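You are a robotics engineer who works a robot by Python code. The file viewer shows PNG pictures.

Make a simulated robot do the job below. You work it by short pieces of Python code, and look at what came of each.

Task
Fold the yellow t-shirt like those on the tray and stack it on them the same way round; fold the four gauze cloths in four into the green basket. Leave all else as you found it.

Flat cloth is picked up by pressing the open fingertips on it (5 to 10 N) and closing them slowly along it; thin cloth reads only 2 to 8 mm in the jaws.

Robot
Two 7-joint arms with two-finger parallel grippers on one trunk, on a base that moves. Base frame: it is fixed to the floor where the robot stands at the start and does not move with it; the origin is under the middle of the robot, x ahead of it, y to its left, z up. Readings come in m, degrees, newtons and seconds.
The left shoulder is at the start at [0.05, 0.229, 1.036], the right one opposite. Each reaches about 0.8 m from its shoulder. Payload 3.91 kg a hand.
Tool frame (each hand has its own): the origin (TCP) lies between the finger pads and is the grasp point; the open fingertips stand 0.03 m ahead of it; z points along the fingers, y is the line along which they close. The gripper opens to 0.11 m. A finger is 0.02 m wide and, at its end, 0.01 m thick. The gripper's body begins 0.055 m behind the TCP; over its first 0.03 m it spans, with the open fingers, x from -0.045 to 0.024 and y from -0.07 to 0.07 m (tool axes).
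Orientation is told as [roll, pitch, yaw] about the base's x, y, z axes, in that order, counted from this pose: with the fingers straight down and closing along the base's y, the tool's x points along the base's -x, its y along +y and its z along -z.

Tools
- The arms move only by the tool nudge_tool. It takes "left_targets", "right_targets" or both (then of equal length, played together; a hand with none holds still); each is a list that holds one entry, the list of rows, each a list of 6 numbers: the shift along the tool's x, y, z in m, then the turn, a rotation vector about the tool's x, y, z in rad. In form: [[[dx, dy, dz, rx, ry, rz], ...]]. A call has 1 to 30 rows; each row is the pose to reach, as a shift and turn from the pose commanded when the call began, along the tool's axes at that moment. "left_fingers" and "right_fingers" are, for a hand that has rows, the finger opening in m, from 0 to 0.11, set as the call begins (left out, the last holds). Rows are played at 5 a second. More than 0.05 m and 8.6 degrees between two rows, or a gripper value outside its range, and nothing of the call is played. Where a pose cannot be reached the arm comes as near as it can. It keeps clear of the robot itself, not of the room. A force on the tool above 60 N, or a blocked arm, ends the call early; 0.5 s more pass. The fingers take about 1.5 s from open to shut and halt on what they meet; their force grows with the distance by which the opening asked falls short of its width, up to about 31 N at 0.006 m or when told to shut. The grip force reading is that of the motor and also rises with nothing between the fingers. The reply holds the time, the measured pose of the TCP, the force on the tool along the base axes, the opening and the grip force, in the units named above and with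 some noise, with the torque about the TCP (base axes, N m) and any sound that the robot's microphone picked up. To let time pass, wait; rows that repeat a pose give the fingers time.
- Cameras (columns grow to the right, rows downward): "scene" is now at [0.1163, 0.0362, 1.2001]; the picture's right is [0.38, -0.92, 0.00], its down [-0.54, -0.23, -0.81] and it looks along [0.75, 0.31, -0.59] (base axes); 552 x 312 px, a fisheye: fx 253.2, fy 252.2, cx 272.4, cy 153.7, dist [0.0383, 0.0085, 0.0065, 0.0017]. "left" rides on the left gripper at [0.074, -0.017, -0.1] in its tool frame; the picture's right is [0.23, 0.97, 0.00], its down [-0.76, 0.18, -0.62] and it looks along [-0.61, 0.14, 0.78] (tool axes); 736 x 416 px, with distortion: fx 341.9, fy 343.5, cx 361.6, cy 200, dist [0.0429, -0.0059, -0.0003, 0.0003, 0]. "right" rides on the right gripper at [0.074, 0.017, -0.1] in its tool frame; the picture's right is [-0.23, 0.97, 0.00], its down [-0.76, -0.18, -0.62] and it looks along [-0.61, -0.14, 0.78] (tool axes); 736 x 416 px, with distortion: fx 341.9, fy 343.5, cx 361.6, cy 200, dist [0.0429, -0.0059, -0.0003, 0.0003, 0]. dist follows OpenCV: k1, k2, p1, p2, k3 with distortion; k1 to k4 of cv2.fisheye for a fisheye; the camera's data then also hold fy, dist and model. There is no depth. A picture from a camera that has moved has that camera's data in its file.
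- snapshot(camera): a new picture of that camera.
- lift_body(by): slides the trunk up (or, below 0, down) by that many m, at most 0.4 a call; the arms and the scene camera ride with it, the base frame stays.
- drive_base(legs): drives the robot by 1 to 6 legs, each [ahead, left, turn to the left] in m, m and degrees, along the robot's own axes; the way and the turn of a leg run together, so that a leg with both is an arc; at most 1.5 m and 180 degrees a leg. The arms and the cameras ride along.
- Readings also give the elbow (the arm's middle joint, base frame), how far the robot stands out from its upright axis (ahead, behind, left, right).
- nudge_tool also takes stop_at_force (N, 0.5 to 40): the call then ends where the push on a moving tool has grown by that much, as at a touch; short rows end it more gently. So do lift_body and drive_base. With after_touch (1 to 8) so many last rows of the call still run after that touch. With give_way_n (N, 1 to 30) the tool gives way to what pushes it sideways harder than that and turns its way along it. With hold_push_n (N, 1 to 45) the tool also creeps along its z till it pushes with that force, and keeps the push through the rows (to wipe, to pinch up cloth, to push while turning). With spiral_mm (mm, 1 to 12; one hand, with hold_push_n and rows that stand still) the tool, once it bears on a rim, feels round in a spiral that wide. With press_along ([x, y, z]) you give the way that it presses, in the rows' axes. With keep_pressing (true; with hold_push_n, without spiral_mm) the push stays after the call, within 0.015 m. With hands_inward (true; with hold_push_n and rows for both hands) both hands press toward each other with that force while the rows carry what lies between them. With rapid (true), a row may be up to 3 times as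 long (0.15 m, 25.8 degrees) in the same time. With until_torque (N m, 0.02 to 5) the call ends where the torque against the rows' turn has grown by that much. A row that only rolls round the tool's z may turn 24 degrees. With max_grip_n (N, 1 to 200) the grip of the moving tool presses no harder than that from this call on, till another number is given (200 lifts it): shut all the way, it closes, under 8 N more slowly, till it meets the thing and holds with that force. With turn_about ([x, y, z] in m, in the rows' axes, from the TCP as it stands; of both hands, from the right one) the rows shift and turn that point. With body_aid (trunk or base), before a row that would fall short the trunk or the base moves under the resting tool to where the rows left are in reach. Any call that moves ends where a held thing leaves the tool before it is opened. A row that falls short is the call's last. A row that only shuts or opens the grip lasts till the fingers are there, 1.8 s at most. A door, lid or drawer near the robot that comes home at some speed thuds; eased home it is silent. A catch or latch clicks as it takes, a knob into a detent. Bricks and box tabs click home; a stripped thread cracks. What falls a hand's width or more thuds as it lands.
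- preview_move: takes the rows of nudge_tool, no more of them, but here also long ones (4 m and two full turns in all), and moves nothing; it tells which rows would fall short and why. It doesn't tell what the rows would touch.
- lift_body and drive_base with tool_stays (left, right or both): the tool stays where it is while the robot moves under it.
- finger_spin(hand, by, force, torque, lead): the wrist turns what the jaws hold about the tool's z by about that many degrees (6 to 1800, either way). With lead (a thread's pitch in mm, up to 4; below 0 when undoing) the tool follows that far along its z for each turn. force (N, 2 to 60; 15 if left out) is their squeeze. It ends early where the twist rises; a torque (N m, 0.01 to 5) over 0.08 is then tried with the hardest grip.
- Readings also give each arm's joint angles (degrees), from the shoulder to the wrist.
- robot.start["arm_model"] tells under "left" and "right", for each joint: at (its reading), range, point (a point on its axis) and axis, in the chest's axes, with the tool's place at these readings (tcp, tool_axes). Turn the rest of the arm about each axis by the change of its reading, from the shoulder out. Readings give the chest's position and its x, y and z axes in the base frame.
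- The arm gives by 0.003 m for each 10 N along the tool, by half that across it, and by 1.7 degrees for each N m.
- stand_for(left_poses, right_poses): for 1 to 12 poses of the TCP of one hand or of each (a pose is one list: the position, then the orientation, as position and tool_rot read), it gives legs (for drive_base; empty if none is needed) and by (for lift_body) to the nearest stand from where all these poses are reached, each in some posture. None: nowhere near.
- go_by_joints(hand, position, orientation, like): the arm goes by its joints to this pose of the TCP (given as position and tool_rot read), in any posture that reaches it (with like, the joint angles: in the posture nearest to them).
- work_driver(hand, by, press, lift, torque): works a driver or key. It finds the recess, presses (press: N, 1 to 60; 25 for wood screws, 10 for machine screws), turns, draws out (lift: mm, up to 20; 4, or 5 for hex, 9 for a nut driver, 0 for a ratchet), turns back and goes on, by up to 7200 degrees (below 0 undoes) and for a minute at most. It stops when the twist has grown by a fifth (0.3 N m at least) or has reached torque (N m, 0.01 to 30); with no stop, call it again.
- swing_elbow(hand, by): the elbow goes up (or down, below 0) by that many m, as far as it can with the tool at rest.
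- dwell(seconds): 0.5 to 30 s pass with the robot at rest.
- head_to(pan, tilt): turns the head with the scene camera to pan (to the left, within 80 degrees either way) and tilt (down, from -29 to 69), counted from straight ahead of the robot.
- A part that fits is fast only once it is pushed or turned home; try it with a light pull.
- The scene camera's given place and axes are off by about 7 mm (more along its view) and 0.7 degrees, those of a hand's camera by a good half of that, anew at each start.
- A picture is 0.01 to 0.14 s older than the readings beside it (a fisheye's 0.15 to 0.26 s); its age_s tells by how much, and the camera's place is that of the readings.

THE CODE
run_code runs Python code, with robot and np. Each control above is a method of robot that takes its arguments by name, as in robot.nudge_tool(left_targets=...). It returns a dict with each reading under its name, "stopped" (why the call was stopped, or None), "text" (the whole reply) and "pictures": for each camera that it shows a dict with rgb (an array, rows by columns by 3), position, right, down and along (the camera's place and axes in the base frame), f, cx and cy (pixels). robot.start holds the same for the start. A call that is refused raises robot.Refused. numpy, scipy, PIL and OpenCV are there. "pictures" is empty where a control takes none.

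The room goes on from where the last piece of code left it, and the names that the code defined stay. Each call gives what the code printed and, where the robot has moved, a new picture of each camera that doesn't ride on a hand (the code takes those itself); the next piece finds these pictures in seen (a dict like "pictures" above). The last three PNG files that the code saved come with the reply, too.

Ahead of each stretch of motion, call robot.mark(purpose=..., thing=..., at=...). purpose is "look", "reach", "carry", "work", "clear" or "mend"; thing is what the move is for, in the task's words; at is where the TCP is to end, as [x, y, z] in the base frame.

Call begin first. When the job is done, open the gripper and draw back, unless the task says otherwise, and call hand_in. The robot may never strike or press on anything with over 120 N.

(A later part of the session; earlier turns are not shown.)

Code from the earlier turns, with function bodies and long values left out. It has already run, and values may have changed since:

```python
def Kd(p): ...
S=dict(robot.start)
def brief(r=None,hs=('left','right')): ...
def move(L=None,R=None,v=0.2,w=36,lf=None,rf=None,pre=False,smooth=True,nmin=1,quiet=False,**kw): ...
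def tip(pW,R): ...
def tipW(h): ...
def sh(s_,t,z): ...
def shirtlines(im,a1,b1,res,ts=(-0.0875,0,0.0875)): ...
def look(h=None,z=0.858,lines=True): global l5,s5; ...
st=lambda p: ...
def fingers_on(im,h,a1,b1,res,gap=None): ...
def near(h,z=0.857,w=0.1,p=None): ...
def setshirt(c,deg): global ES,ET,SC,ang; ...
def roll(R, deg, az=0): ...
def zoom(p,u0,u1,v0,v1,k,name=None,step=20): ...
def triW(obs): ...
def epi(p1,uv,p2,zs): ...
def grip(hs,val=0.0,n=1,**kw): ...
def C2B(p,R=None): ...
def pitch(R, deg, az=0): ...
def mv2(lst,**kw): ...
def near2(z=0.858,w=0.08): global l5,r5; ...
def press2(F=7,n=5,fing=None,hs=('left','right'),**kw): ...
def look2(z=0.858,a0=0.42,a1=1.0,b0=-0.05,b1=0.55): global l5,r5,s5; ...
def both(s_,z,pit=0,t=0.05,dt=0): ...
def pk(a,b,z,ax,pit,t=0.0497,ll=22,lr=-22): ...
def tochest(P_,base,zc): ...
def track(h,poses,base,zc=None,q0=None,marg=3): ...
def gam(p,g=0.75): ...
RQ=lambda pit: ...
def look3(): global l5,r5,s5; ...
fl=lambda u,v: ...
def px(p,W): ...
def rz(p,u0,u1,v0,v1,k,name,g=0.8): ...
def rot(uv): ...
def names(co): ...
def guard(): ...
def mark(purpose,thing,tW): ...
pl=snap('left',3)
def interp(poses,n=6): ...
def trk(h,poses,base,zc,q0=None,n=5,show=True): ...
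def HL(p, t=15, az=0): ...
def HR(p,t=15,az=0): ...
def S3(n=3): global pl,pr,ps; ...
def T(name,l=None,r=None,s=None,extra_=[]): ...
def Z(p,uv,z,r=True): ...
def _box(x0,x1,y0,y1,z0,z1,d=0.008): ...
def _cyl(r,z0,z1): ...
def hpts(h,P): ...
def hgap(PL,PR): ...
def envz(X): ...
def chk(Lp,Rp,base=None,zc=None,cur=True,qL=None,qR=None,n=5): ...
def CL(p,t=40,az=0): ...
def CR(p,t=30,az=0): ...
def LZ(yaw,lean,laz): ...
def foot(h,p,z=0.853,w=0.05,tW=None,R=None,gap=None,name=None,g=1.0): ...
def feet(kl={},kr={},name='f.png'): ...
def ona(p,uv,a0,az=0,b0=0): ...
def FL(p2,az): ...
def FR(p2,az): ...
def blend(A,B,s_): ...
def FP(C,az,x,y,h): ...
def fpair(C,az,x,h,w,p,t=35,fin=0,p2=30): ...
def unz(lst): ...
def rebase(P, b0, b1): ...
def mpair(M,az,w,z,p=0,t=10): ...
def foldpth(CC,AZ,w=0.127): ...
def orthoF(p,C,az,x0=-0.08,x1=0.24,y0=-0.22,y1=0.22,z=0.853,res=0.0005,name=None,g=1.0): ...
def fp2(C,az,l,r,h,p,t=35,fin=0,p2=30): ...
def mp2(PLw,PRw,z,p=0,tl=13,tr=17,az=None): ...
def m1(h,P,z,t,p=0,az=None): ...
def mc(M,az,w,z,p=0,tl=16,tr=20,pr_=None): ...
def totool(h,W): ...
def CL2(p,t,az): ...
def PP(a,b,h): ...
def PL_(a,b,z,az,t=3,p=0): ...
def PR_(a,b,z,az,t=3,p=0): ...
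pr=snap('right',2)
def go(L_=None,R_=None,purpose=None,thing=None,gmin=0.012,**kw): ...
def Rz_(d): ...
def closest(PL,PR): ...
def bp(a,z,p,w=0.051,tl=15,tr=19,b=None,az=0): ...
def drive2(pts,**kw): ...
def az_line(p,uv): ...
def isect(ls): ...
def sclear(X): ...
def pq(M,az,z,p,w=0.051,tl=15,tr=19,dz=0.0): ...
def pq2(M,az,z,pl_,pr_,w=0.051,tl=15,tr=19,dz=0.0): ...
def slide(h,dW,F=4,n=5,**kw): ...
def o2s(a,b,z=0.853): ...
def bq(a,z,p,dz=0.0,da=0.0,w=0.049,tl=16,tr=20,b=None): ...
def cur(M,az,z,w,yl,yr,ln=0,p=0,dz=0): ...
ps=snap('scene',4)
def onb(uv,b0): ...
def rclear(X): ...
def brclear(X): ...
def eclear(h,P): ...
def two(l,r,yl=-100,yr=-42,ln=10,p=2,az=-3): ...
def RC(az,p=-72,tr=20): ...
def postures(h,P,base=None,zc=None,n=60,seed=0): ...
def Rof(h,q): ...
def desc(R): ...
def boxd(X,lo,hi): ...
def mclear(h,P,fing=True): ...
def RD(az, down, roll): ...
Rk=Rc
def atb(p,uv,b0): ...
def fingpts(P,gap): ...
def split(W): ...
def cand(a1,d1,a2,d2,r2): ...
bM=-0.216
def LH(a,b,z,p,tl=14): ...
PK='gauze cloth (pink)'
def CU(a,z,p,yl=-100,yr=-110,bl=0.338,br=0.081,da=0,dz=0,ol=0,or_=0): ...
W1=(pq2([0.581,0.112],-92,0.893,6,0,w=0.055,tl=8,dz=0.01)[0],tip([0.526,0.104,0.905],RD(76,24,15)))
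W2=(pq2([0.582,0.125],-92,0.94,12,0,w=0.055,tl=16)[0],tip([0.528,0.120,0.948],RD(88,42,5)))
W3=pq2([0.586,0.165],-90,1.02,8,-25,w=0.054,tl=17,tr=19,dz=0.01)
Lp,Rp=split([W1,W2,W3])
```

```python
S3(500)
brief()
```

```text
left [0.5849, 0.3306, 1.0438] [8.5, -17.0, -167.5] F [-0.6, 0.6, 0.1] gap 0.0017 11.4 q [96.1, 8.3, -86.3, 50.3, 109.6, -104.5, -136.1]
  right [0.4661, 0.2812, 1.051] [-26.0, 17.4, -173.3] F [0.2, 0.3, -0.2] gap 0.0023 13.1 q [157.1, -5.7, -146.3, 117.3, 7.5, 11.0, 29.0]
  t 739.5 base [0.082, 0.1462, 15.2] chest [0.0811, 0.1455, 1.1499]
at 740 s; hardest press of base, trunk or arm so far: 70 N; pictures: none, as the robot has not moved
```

```python
rz(pl,0,736,0,416,2,'a.png'); rz(pr,0,736,0,416,2,'b.png'); zoom(ps,0,552,0,312,3,'c.png',40)
print(bM)
```

```text
-0.216
at 740 s; hardest press of base, trunk or arm so far: 70 N; pictures: a.png, b.png, c.png
```

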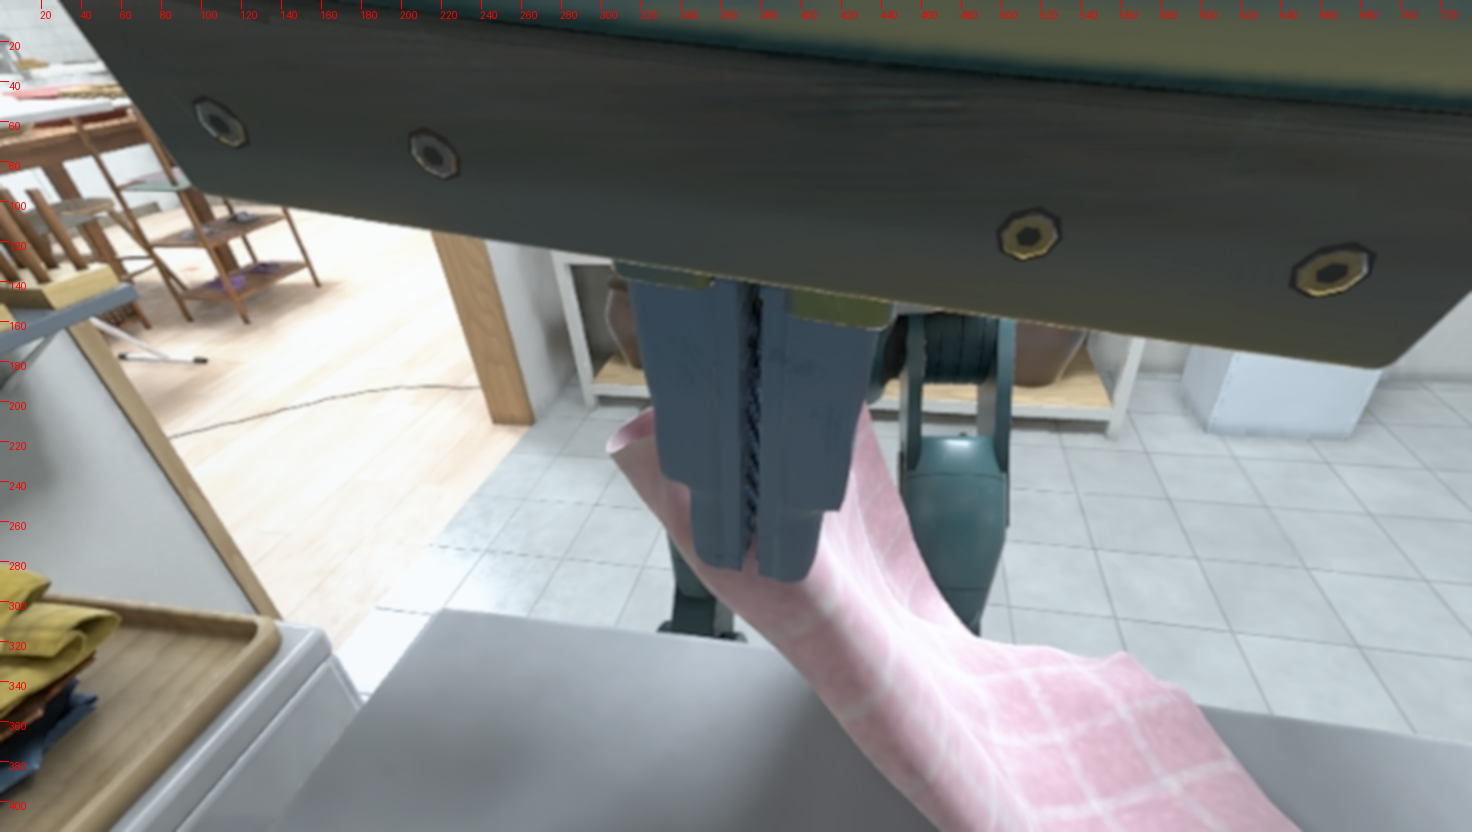

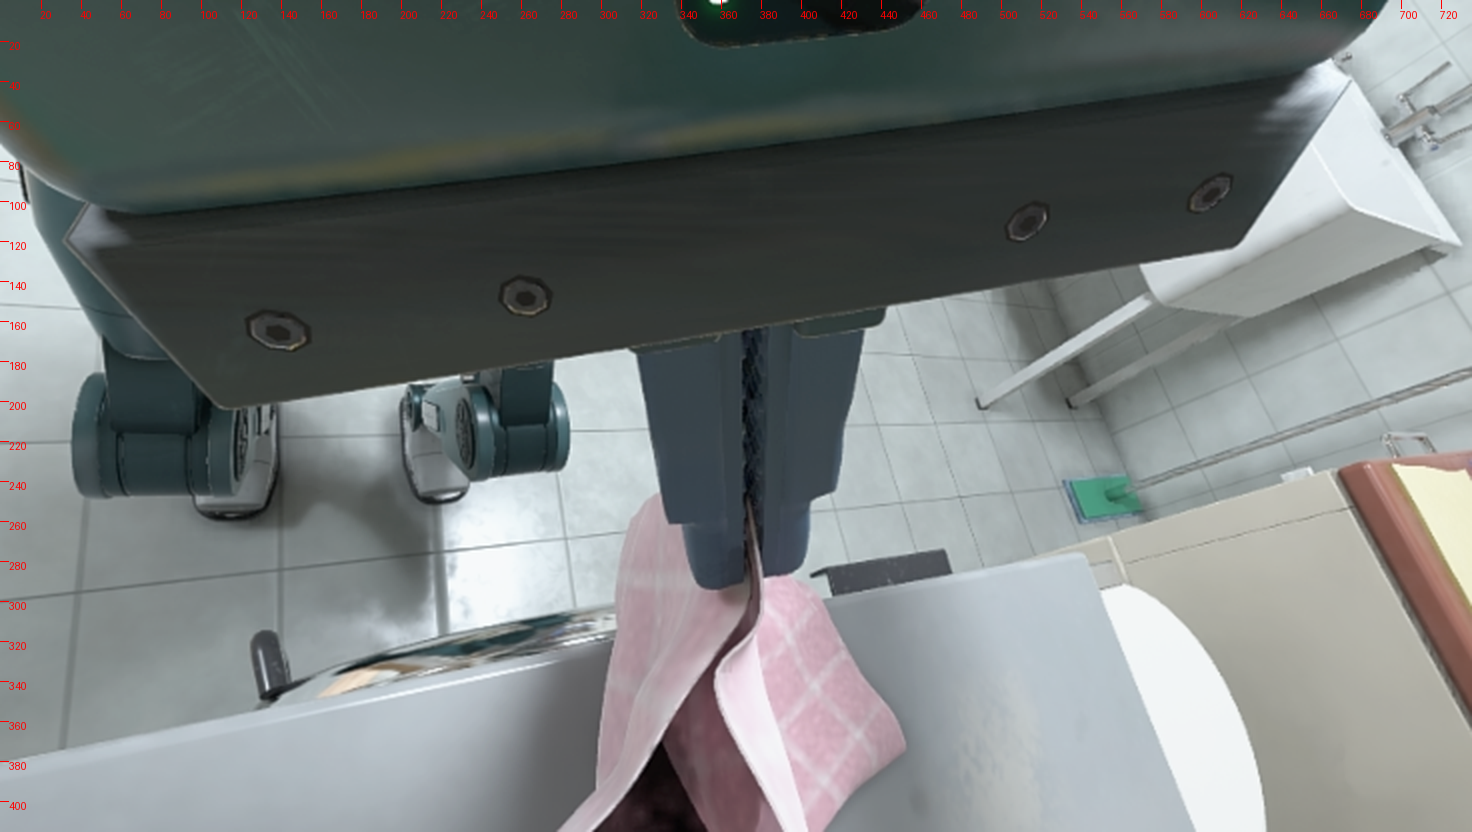

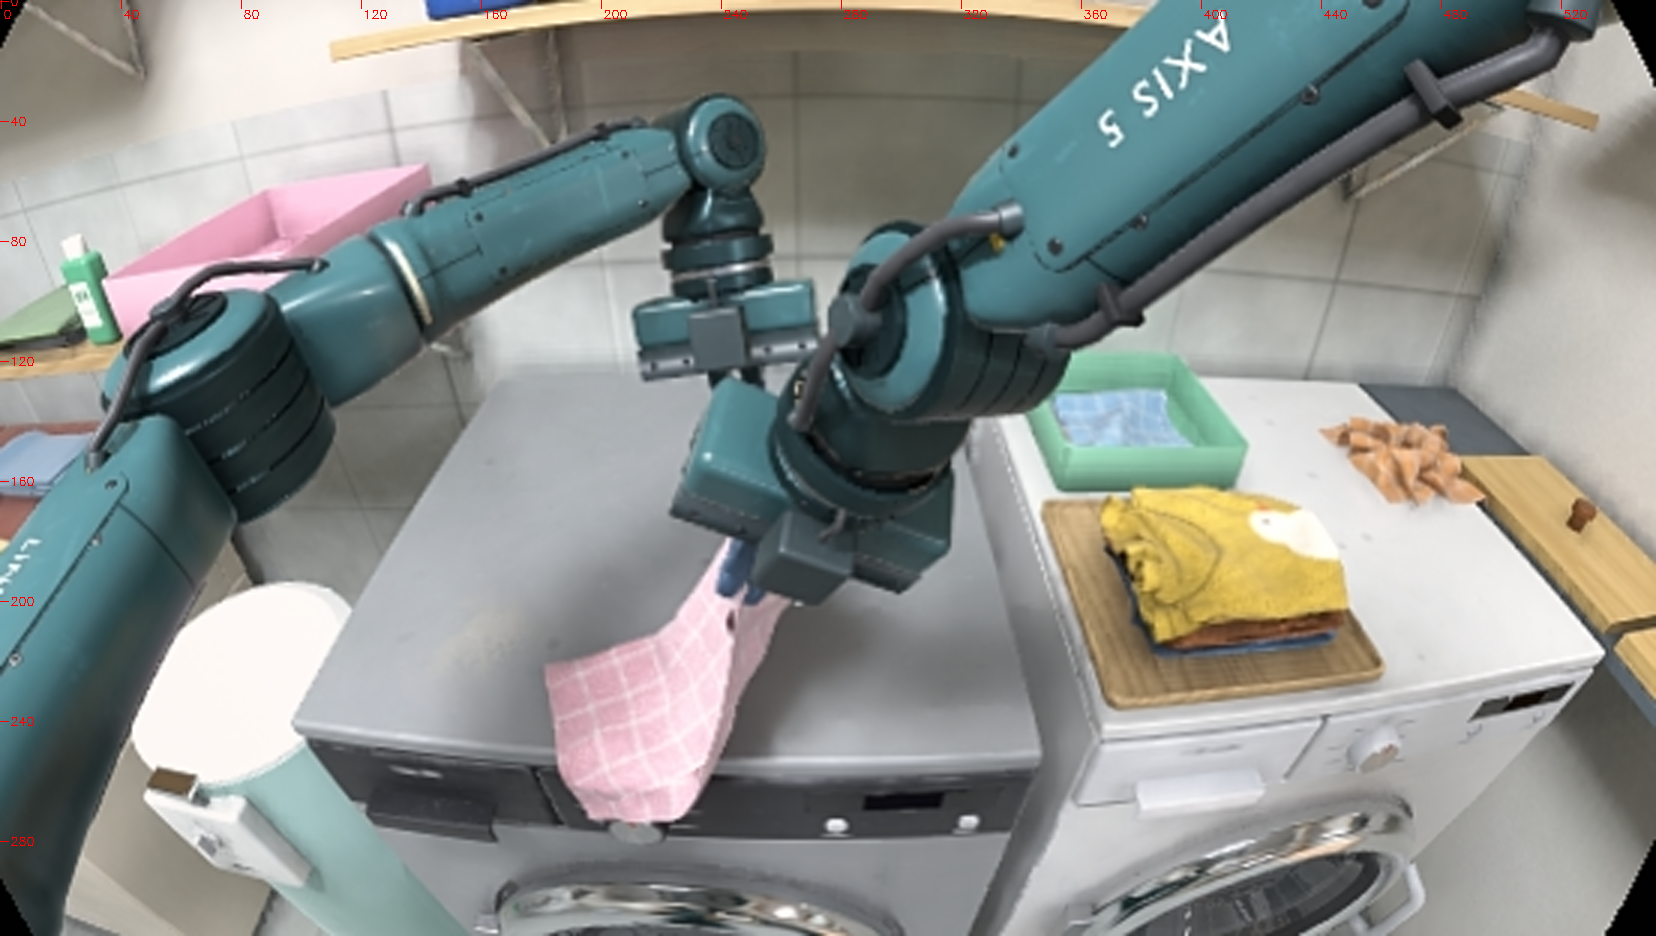

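```python
w_=0.053
ok=go(*split([pq2([0.60,0.205],-80,1.135,8,-8,w_,tl=17,tr=21,dz=0.008), pq2([0.655,0.17],-38,1.2,30,30,w_,tl=17,tr=21,dz=0.008), pq2([0.737,0.12],0,1.25,52,52,w_,tl=17,tr=21,dz=0.008)]),'carry',PK,v=0.14,w=32)
S3(3)
rz(pl,0,736,0,416,2,'a.png'); rz(pr,0,736,0,416,2,'b.png'); zoom(ps,140,420,20,312,4,'c.png',20)
```

```text
min gap 0.045 env 0.073 elbR b -0.20
preview 22 rows: every row is in reach
  > left joints allow a turn about the tool's z of: [130.0, -210.0]
  > right joints allow a turn about the tool's z of: [230.0, -130.0]
  > hardest press of base, trunk or arm so far: 70 N
  > stops so far: 2
  left [0.644, 0.358, 1.2633] [53.4, -10.5, -88.8] F [-0.6, 0.6, 0.0] gap 0.0017 11.8 q [118.5, 27.2, -89.4, 84.3, 80.0, -63.0, -34.5]
  right [0.6774, 0.2374, 1.27] [53.7, 12.9, -58.6] F [0.7, 0.6, 0.5] gap 0.0023 12.7 q [136.8, 26.9, -116.3, 84.7, -77.9, 44.2, -38.7]
  t 744.4 base [0.082, 0.1462, 15.3] chest [0.0809, 0.1455, 1.1499]
at 745 s; hardest press of base, trunk or arm so far: 70 N; pictures: scene, a.png, b.png, c.png
```

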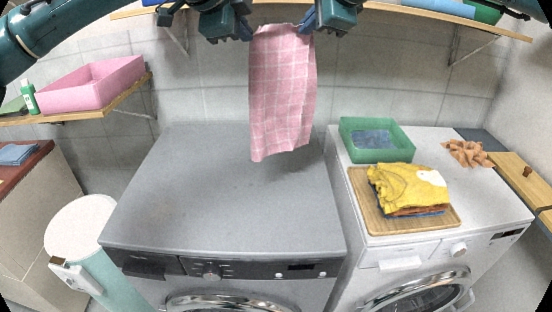

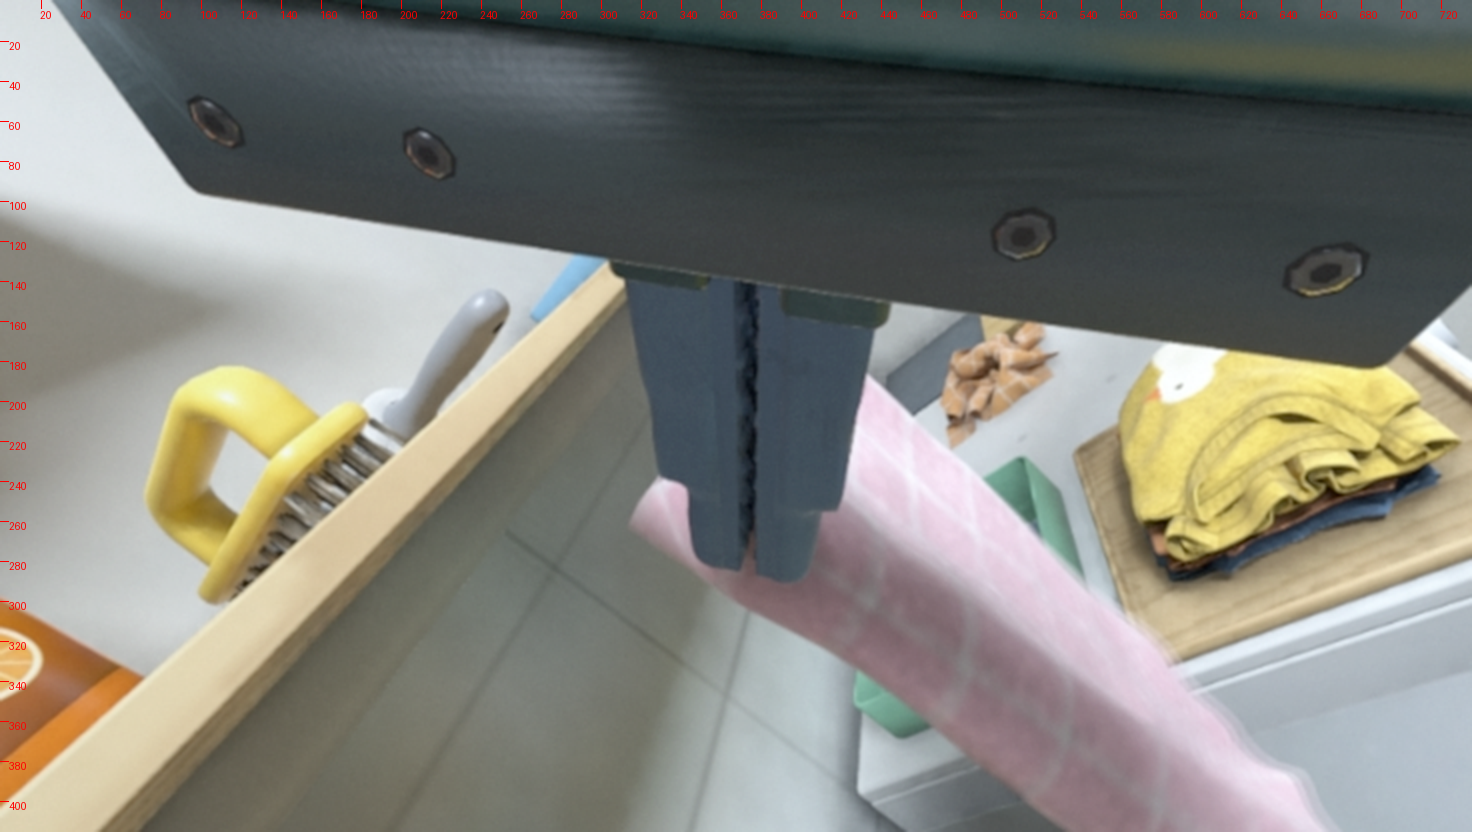

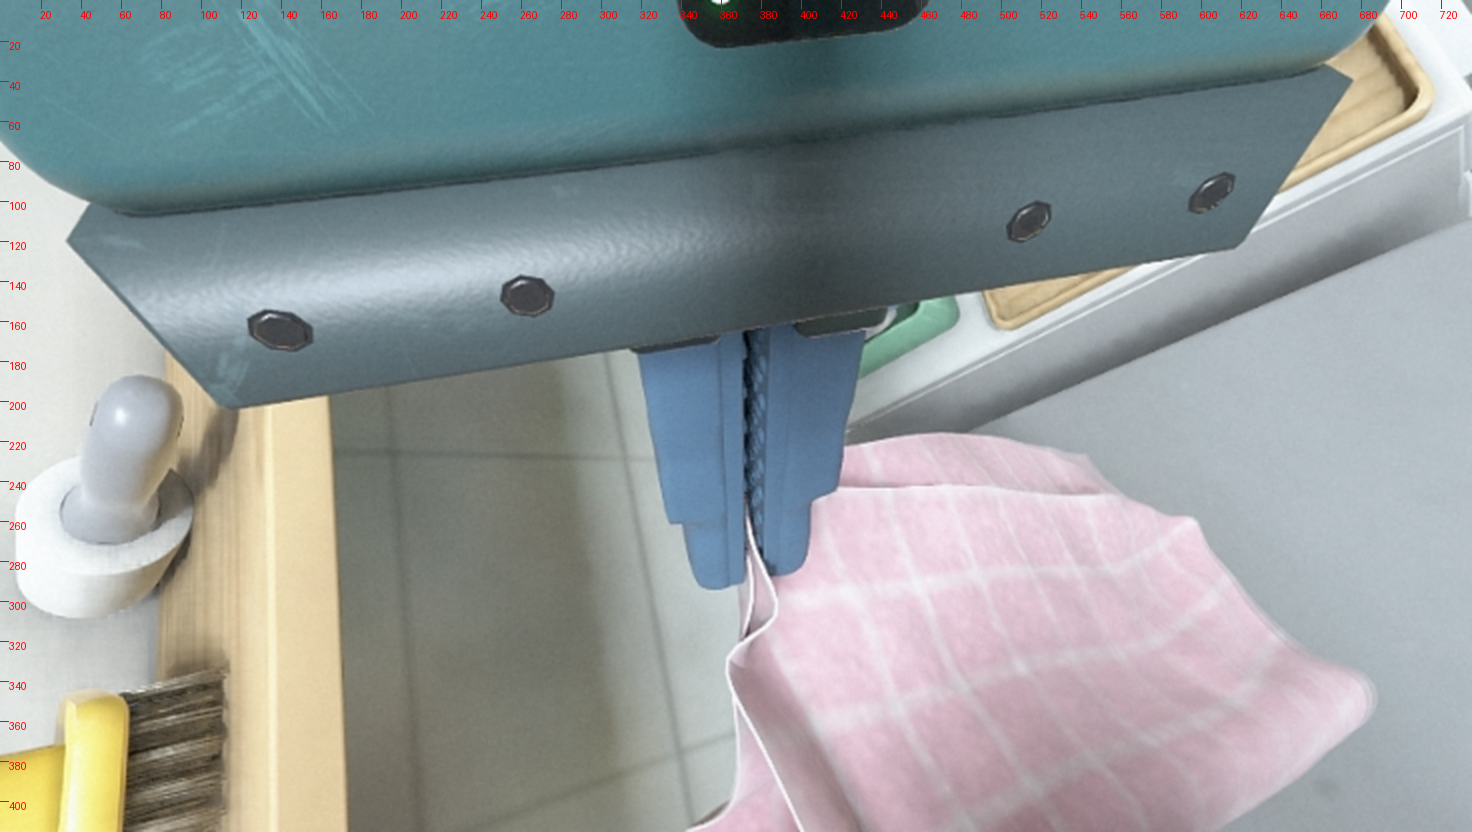

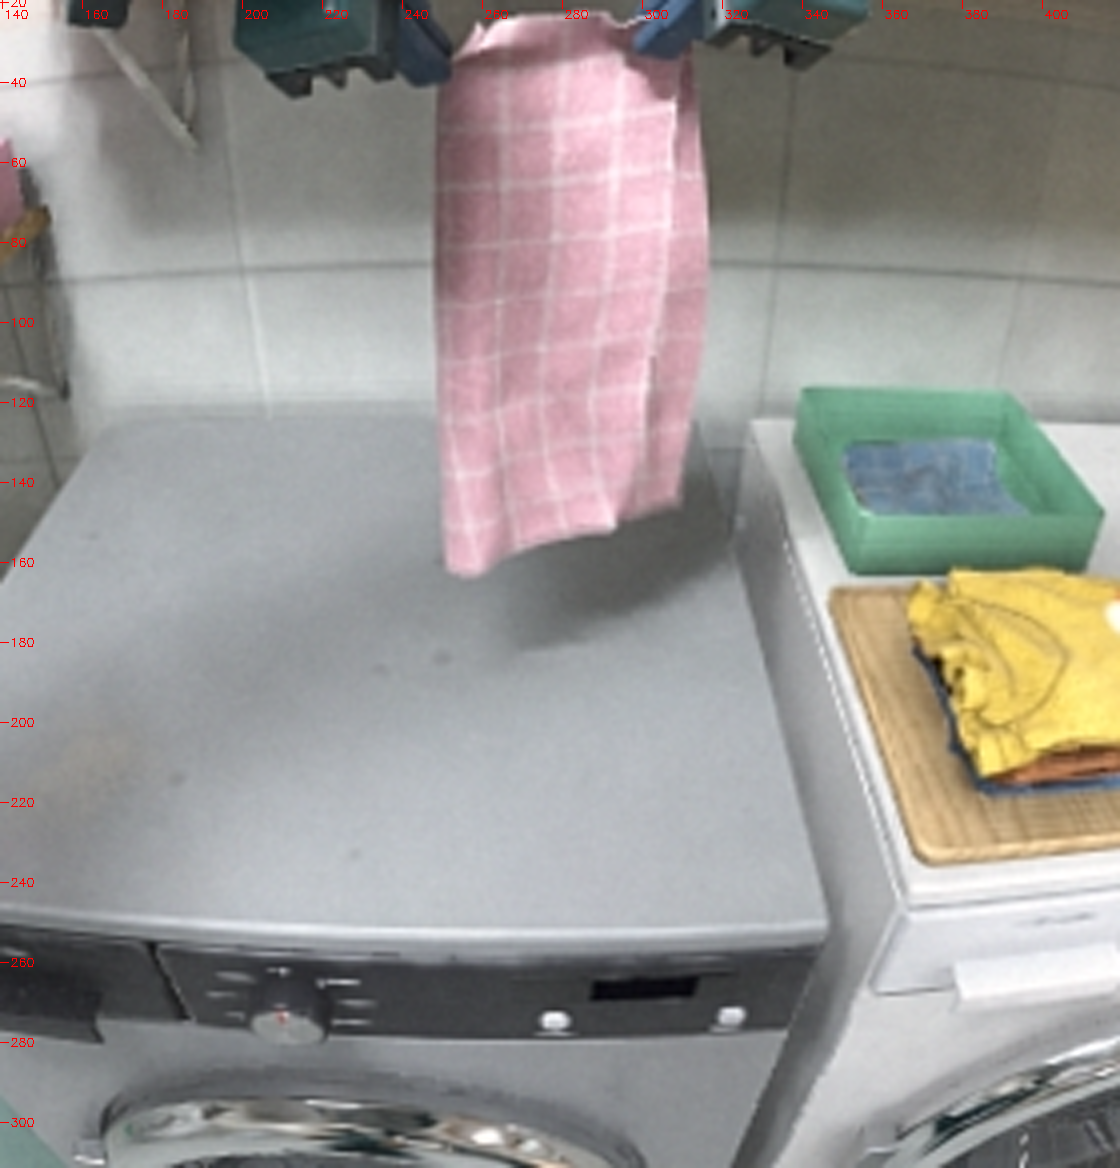

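```python
S3(3)
for uv in [(255,163),(293,151),(309,145),(248,60),(316,80)]:
    print(uv,ona(ps,uv,0.737))
print(tipW('left'),tipW('right'))
zoom(ps,200,360,0,180,6,'c.png',20)
```

```text
(255, 163) [0.737  0.1707 0.9399]
(293, 151) [0.737  0.0788 0.9767]
(309, 145) [0.737  0.0418 0.9942]
(248, 60) [0.737  0.1759 1.1943]
(316, 80) [0.737  0.0387 1.1535]
[0.7367 0.1728 1.2457] [0.7376 0.0672 1.2527]
at 746 s; hardest press of base, trunk or arm so far: 70 N; pictures: c.png
```

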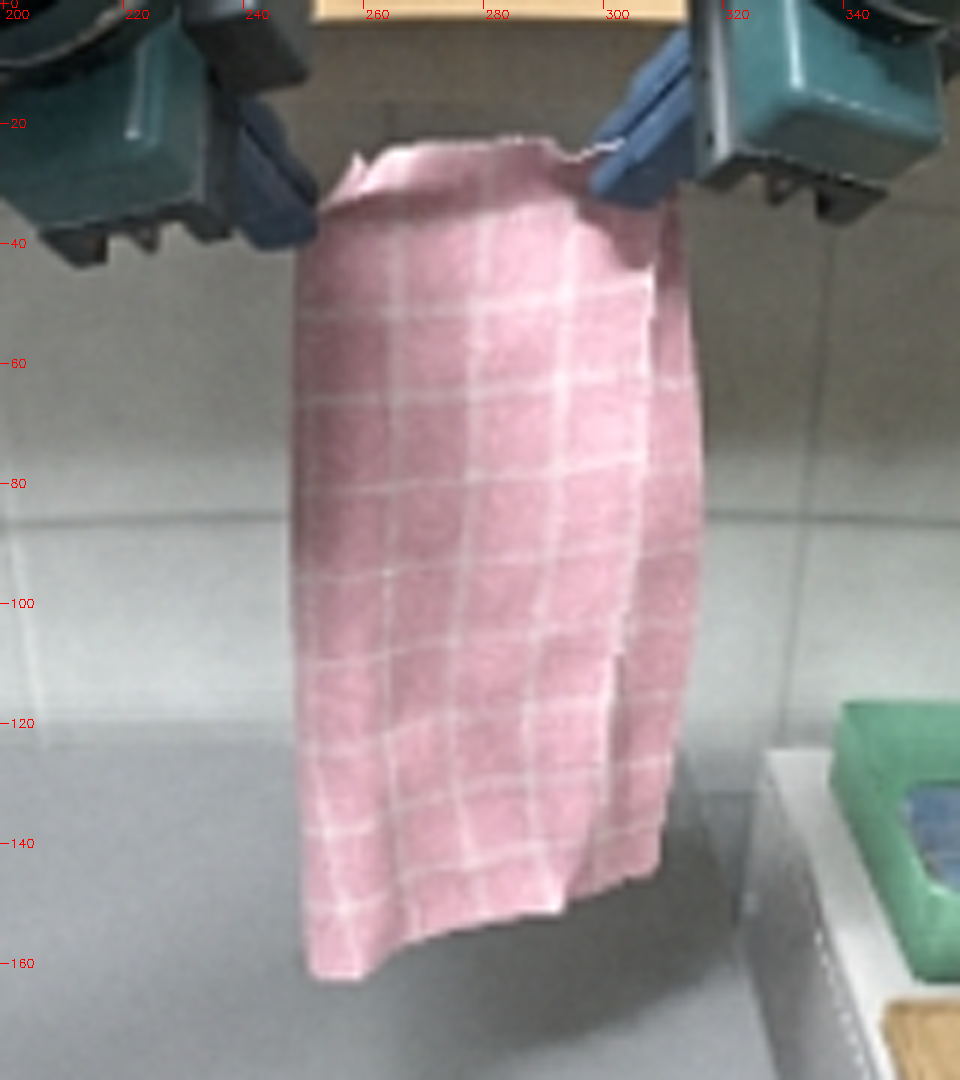

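```python
rz(pr,360,736,160,416,4,'b.png'); rz(pl,360,736,160,416,4,'a.png')
```

```text
at 746 s; hardest press of base, trunk or arm so far: 70 N; pictures: b.png, a.png
```

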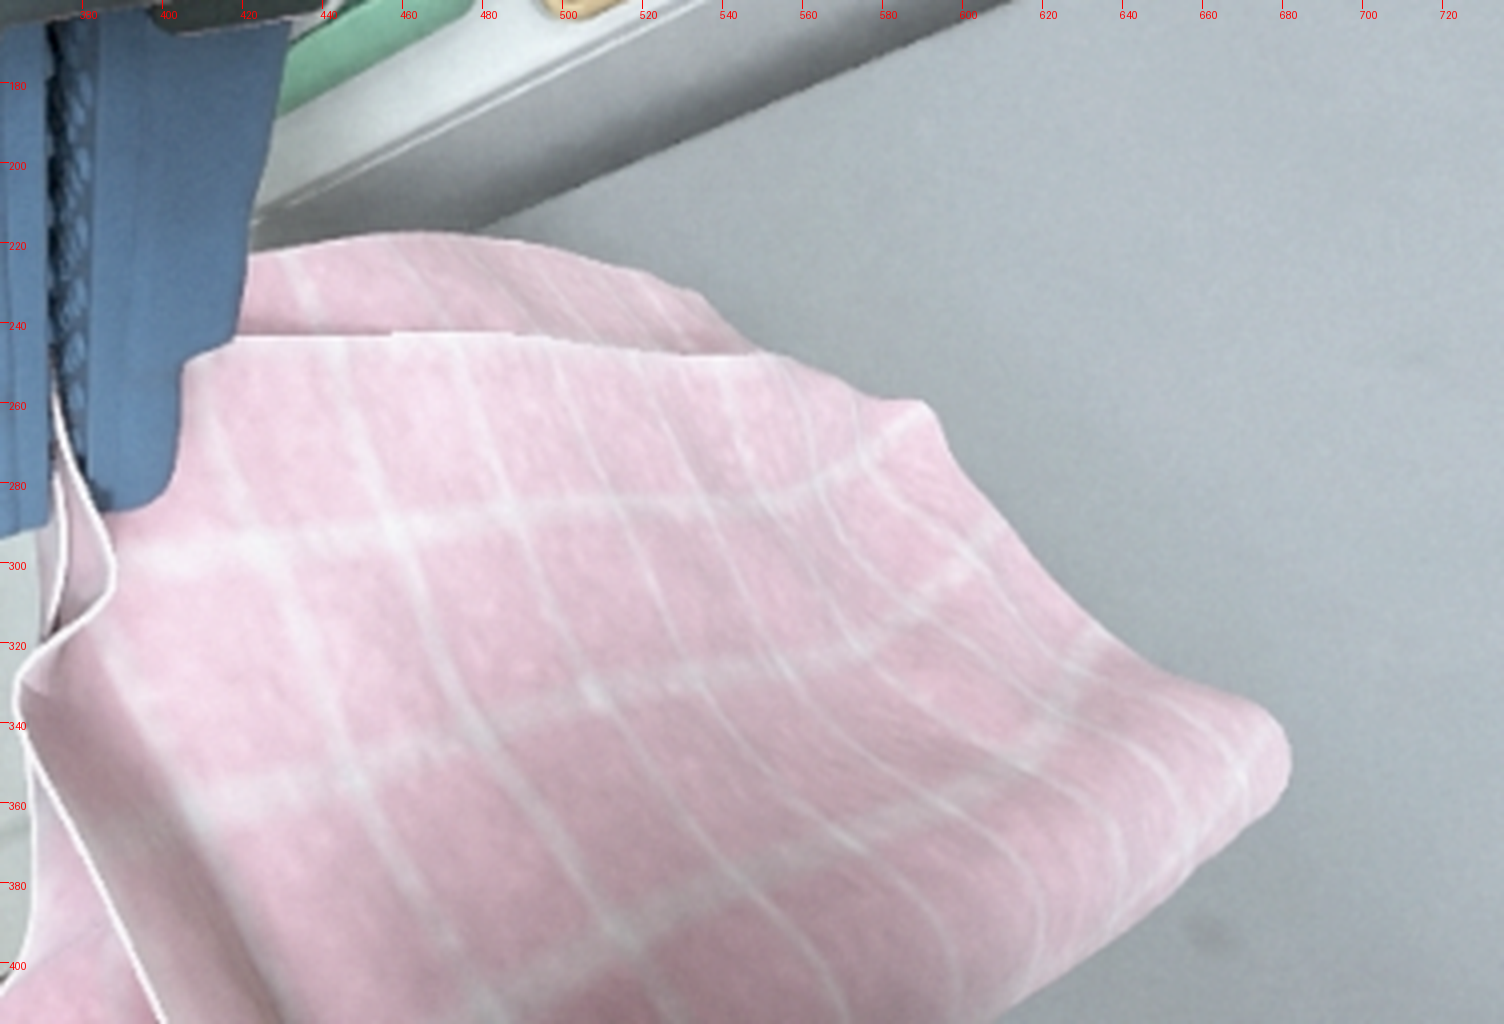

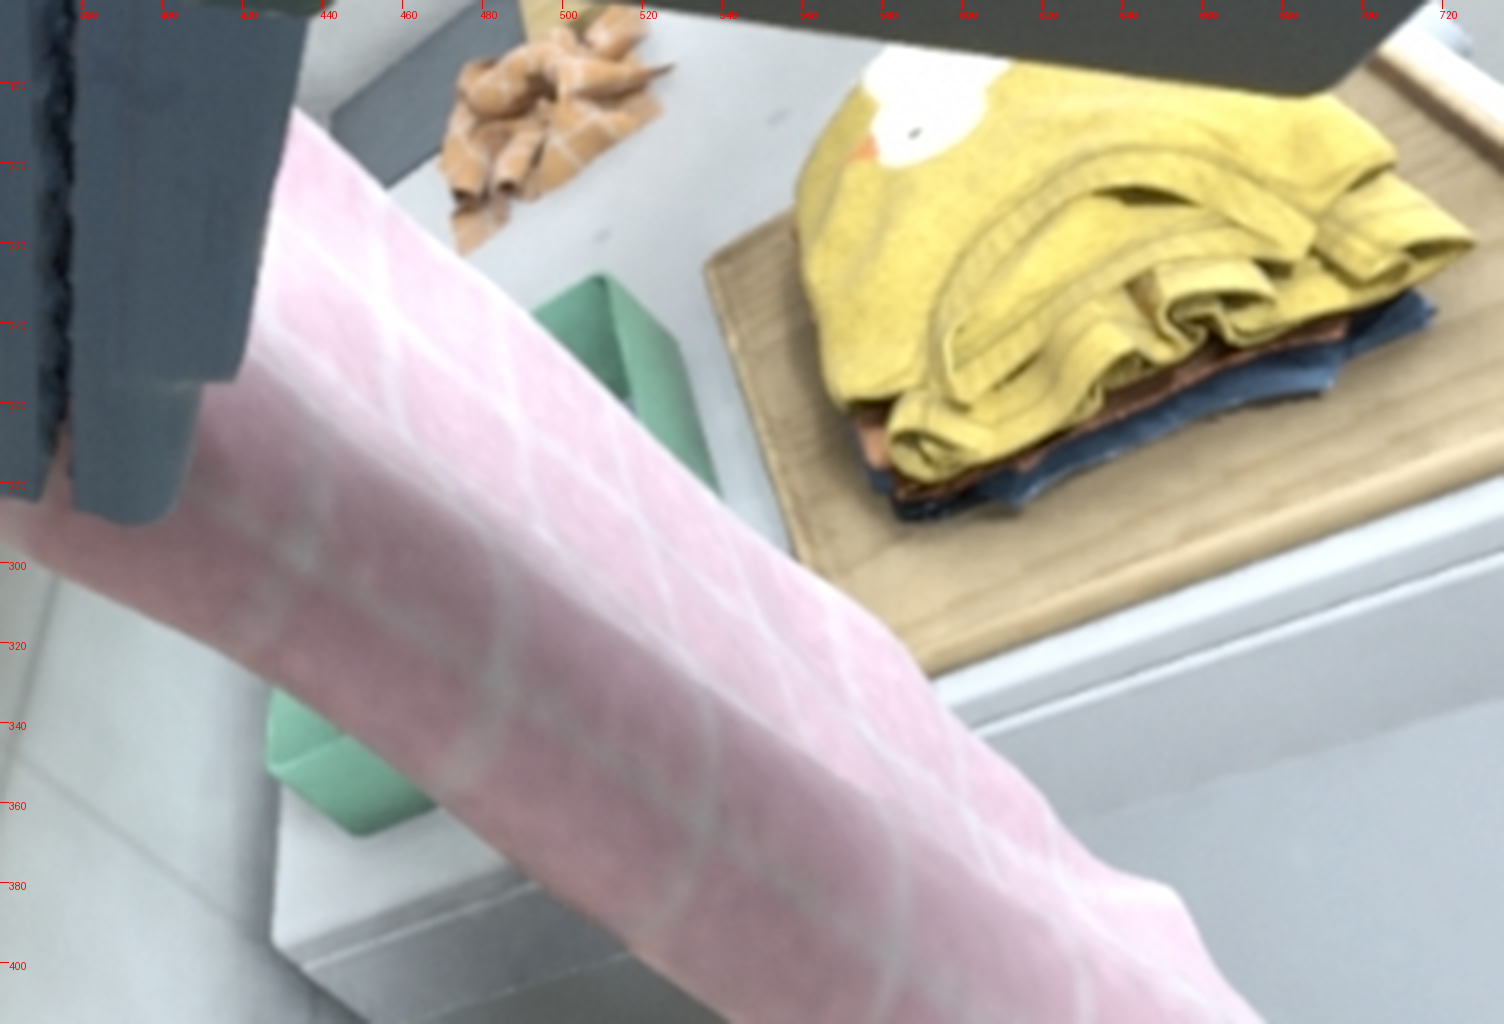

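```python
T('fold bottom',r=(681,350),s=(255,162.5))
T('mid hem',r=(590,260),s=(293,151.5),l=(652,381))
T('right hem back',r=(534,233),s=(309,145))
```

```text
fold bottom [0.6922 0.1639 0.9746] [0.0024, 0.0024]
mid hem [0.7223 0.0789 0.9854] [0.0021, 0.0023, 0.0011]
right hem back [0.7667 0.0371 0.975 ] [0.0, 0.0]
at 746 s; hardest press of base, trunk or arm so far: 70 N; pictures: none, as the robot has not moved
```

```python
mark('carry',PK,[0.798,-0.222,1.25])
drive2([(0.178,-0.222,0)])
S3(3)
print(tipW('left'),tipW('right'))
rz(pr,360,736,100,416,4,'b.png'); zoom(ps,200,360,0,200,6,'c.png',20)
```

```text
> hardest press of base, trunk or arm so far: 70 N
  > stops so far: 2
  left [0.7944, 0.0341, 1.2627] [53.4, -10.6, -89.4] F [-0.2, 0.9, -0.1] gap 0.0017 12.3 q [118.5, 27.2, -89.4, 84.3, 80.0, -63.0, -34.7]
  right [0.827, -0.0871, 1.2698] [53.7, 12.9, -59.2] F [0.8, 0.9, 0.3] gap 0.0023 12.5 q [136.7, 26.9, -116.3, 84.8, -77.9, 44.2, -38.7]
  t 749.5 base [0.2304, -0.1715, 15.1] chest [0.2293, -0.1727, 1.15]
  legs [[0.06, -0.343, -0.5]] took 5.1 baseW [ 0.179 -0.225  0.3  ]
[ 0.7993 -0.1791  1.2451] [ 0.7995 -0.285   1.2525]
at 750 s; hardest press of base, trunk or arm so far: 70 N; pictures: scene, b.png, c.png
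```

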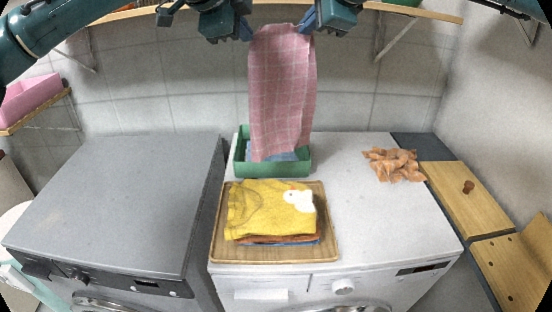

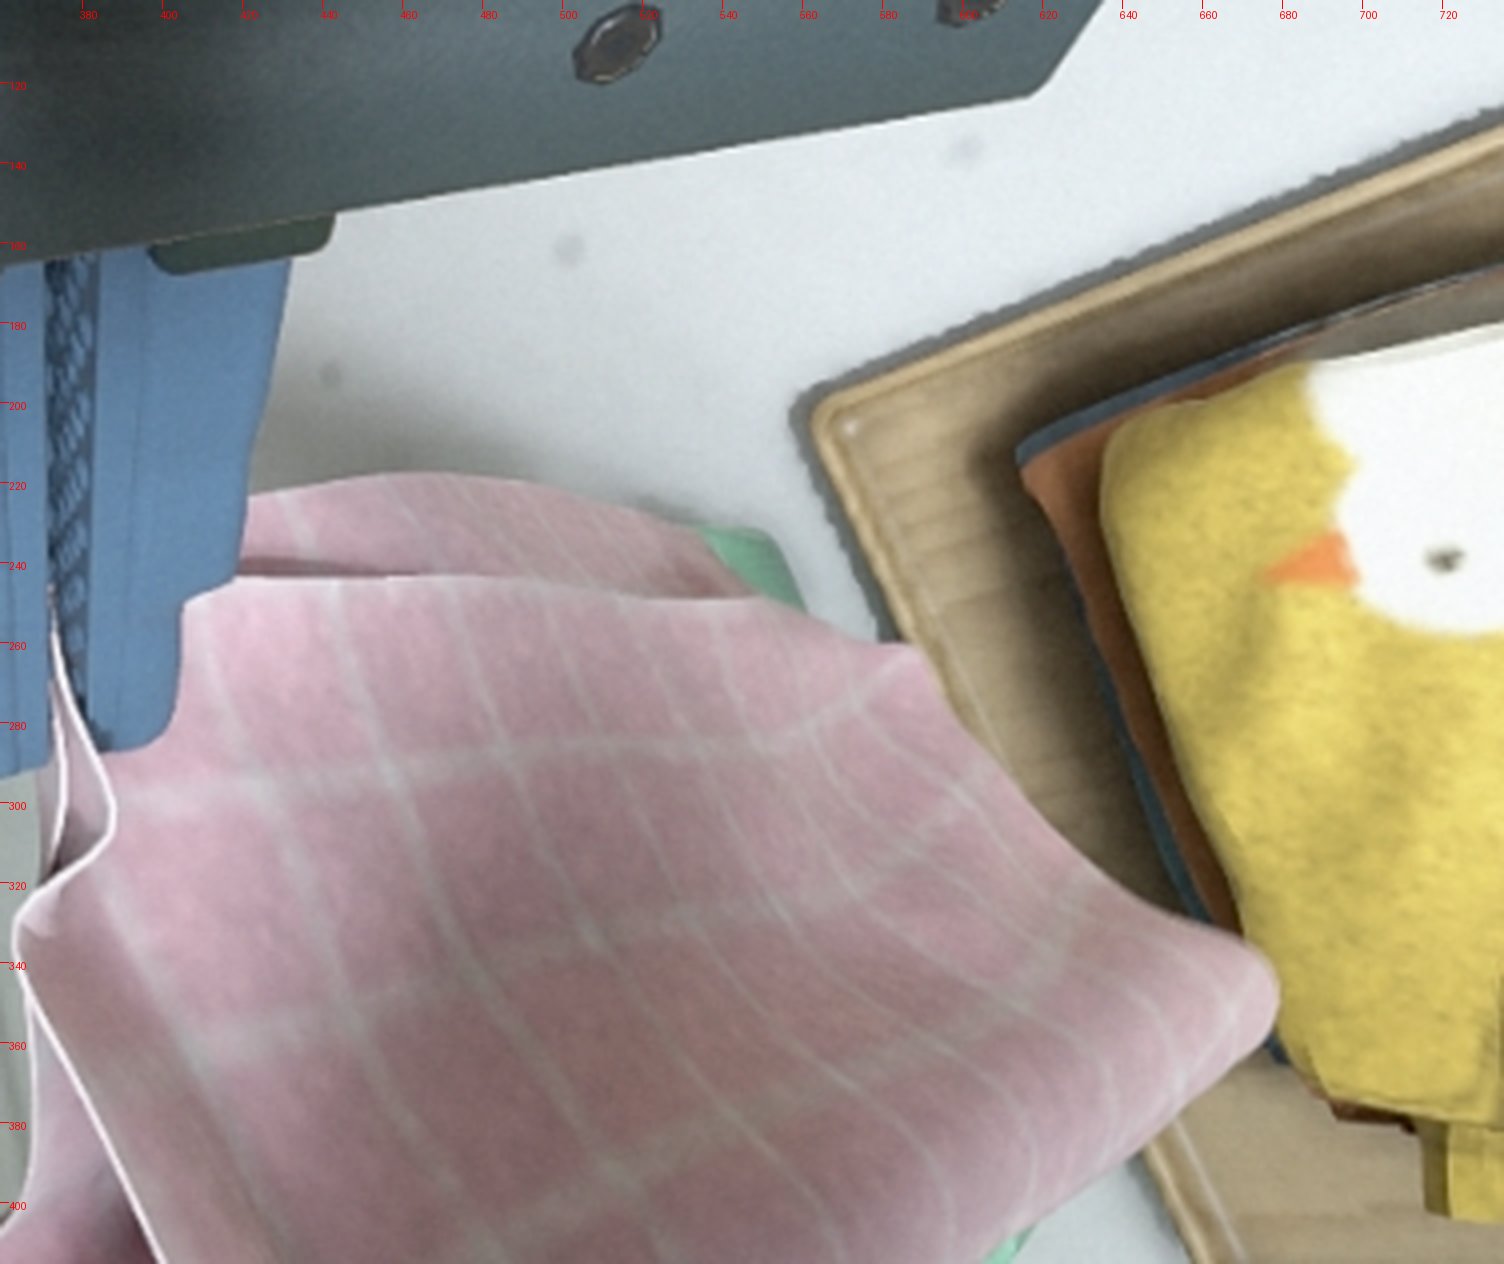

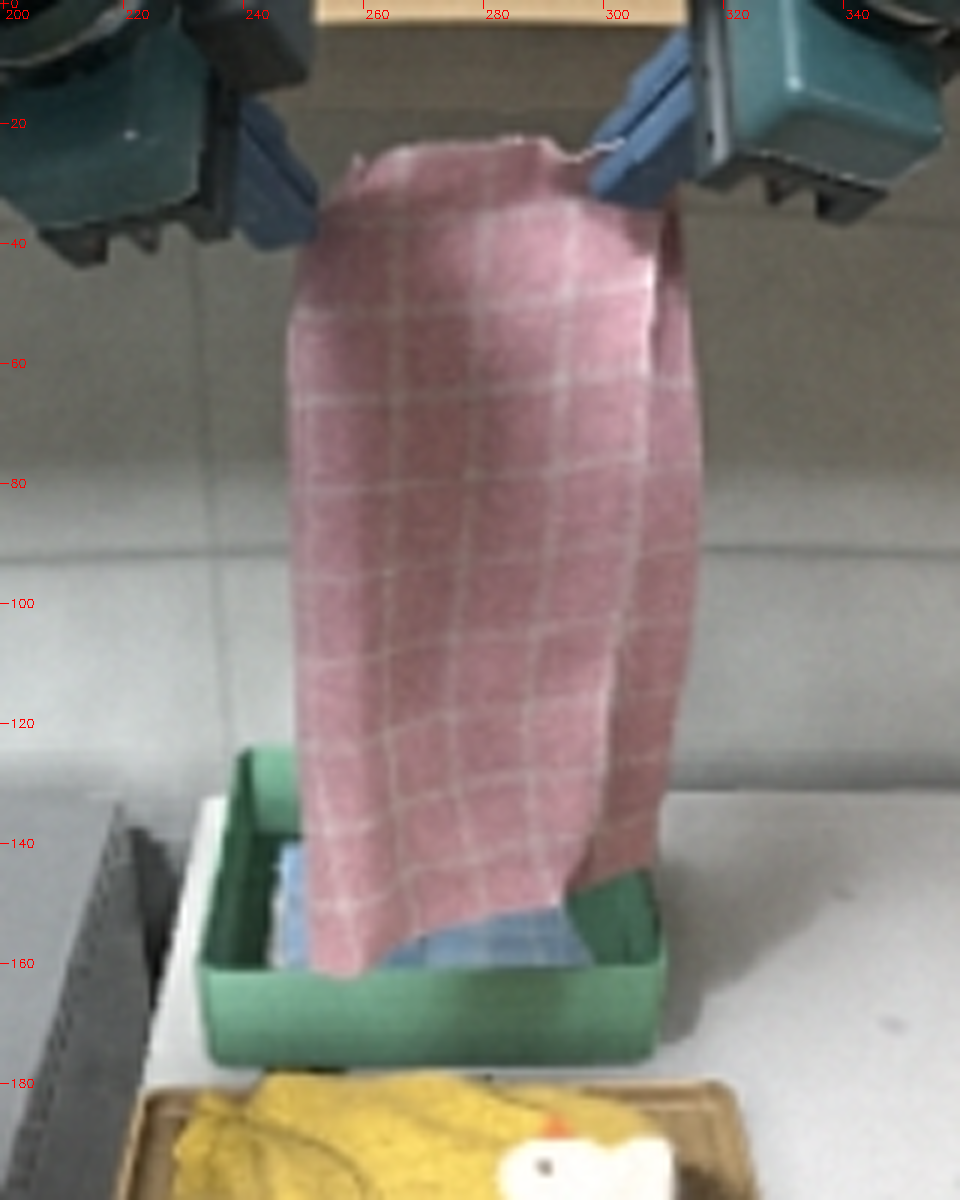

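```python
bM=-0.208
ok=go(*split([bq(0.826,1.228,58,dz=0.008,da=-0.018,w=0.052,b=-0.22),bq(0.860,1.2,64,dz=0.008,da=-0.03,w=0.051),bq(0.882,1.178,64,dz=0.008,da=-0.034,w=0.05)]),'carry',PK,v=0.08,w=25)
S3(3)
print(tipW('left'),tipW('right'))
rz(pr,360,736,100,416,4,'b.png');rz(pl,360,736,100,416,4,'a.png'); zoom(ps,200,360,20,200,6,'c.png',20)
```

```text
min gap 0.046 env 0.016 elbR b -0.58
preview 9 rows: every row is in reach
  > left joints allow a turn about the tool's z of: [160.0, -270.0]
  > right joints allow a turn about the tool's z of: [240.0, -180.0]
  > hardest press of base, trunk or arm so far: 70 N
  > stops so far: 2
  left [0.8831, 0.0771, 1.1865] [65.0, -6.7, -89.7] F [-0.8, 0.5, 0.2] gap 0.0017 11.9 q [107.1, 25.3, -95.7, 75.7, 59.8, -43.8, -31.9]
  right [0.8804, -0.0455, 1.1944] [65.6, 8.7, -56.8] F [1.0, 0.2, 0.3] gap 0.0023 12.6 q [128.5, 19.5, -126.0, 83.4, -112.0, 26.5, -11.0]
  t 752.6 base [0.2305, -0.1718, 15.1] chest [0.2296, -0.1736, 1.15]
[ 0.8994 -0.1593  1.1739] [ 0.8649 -0.2585  1.1821]
at 753 s; hardest press of base, trunk or arm so far: 70 N; pictures: scene, b.png, a.png, c.png
```

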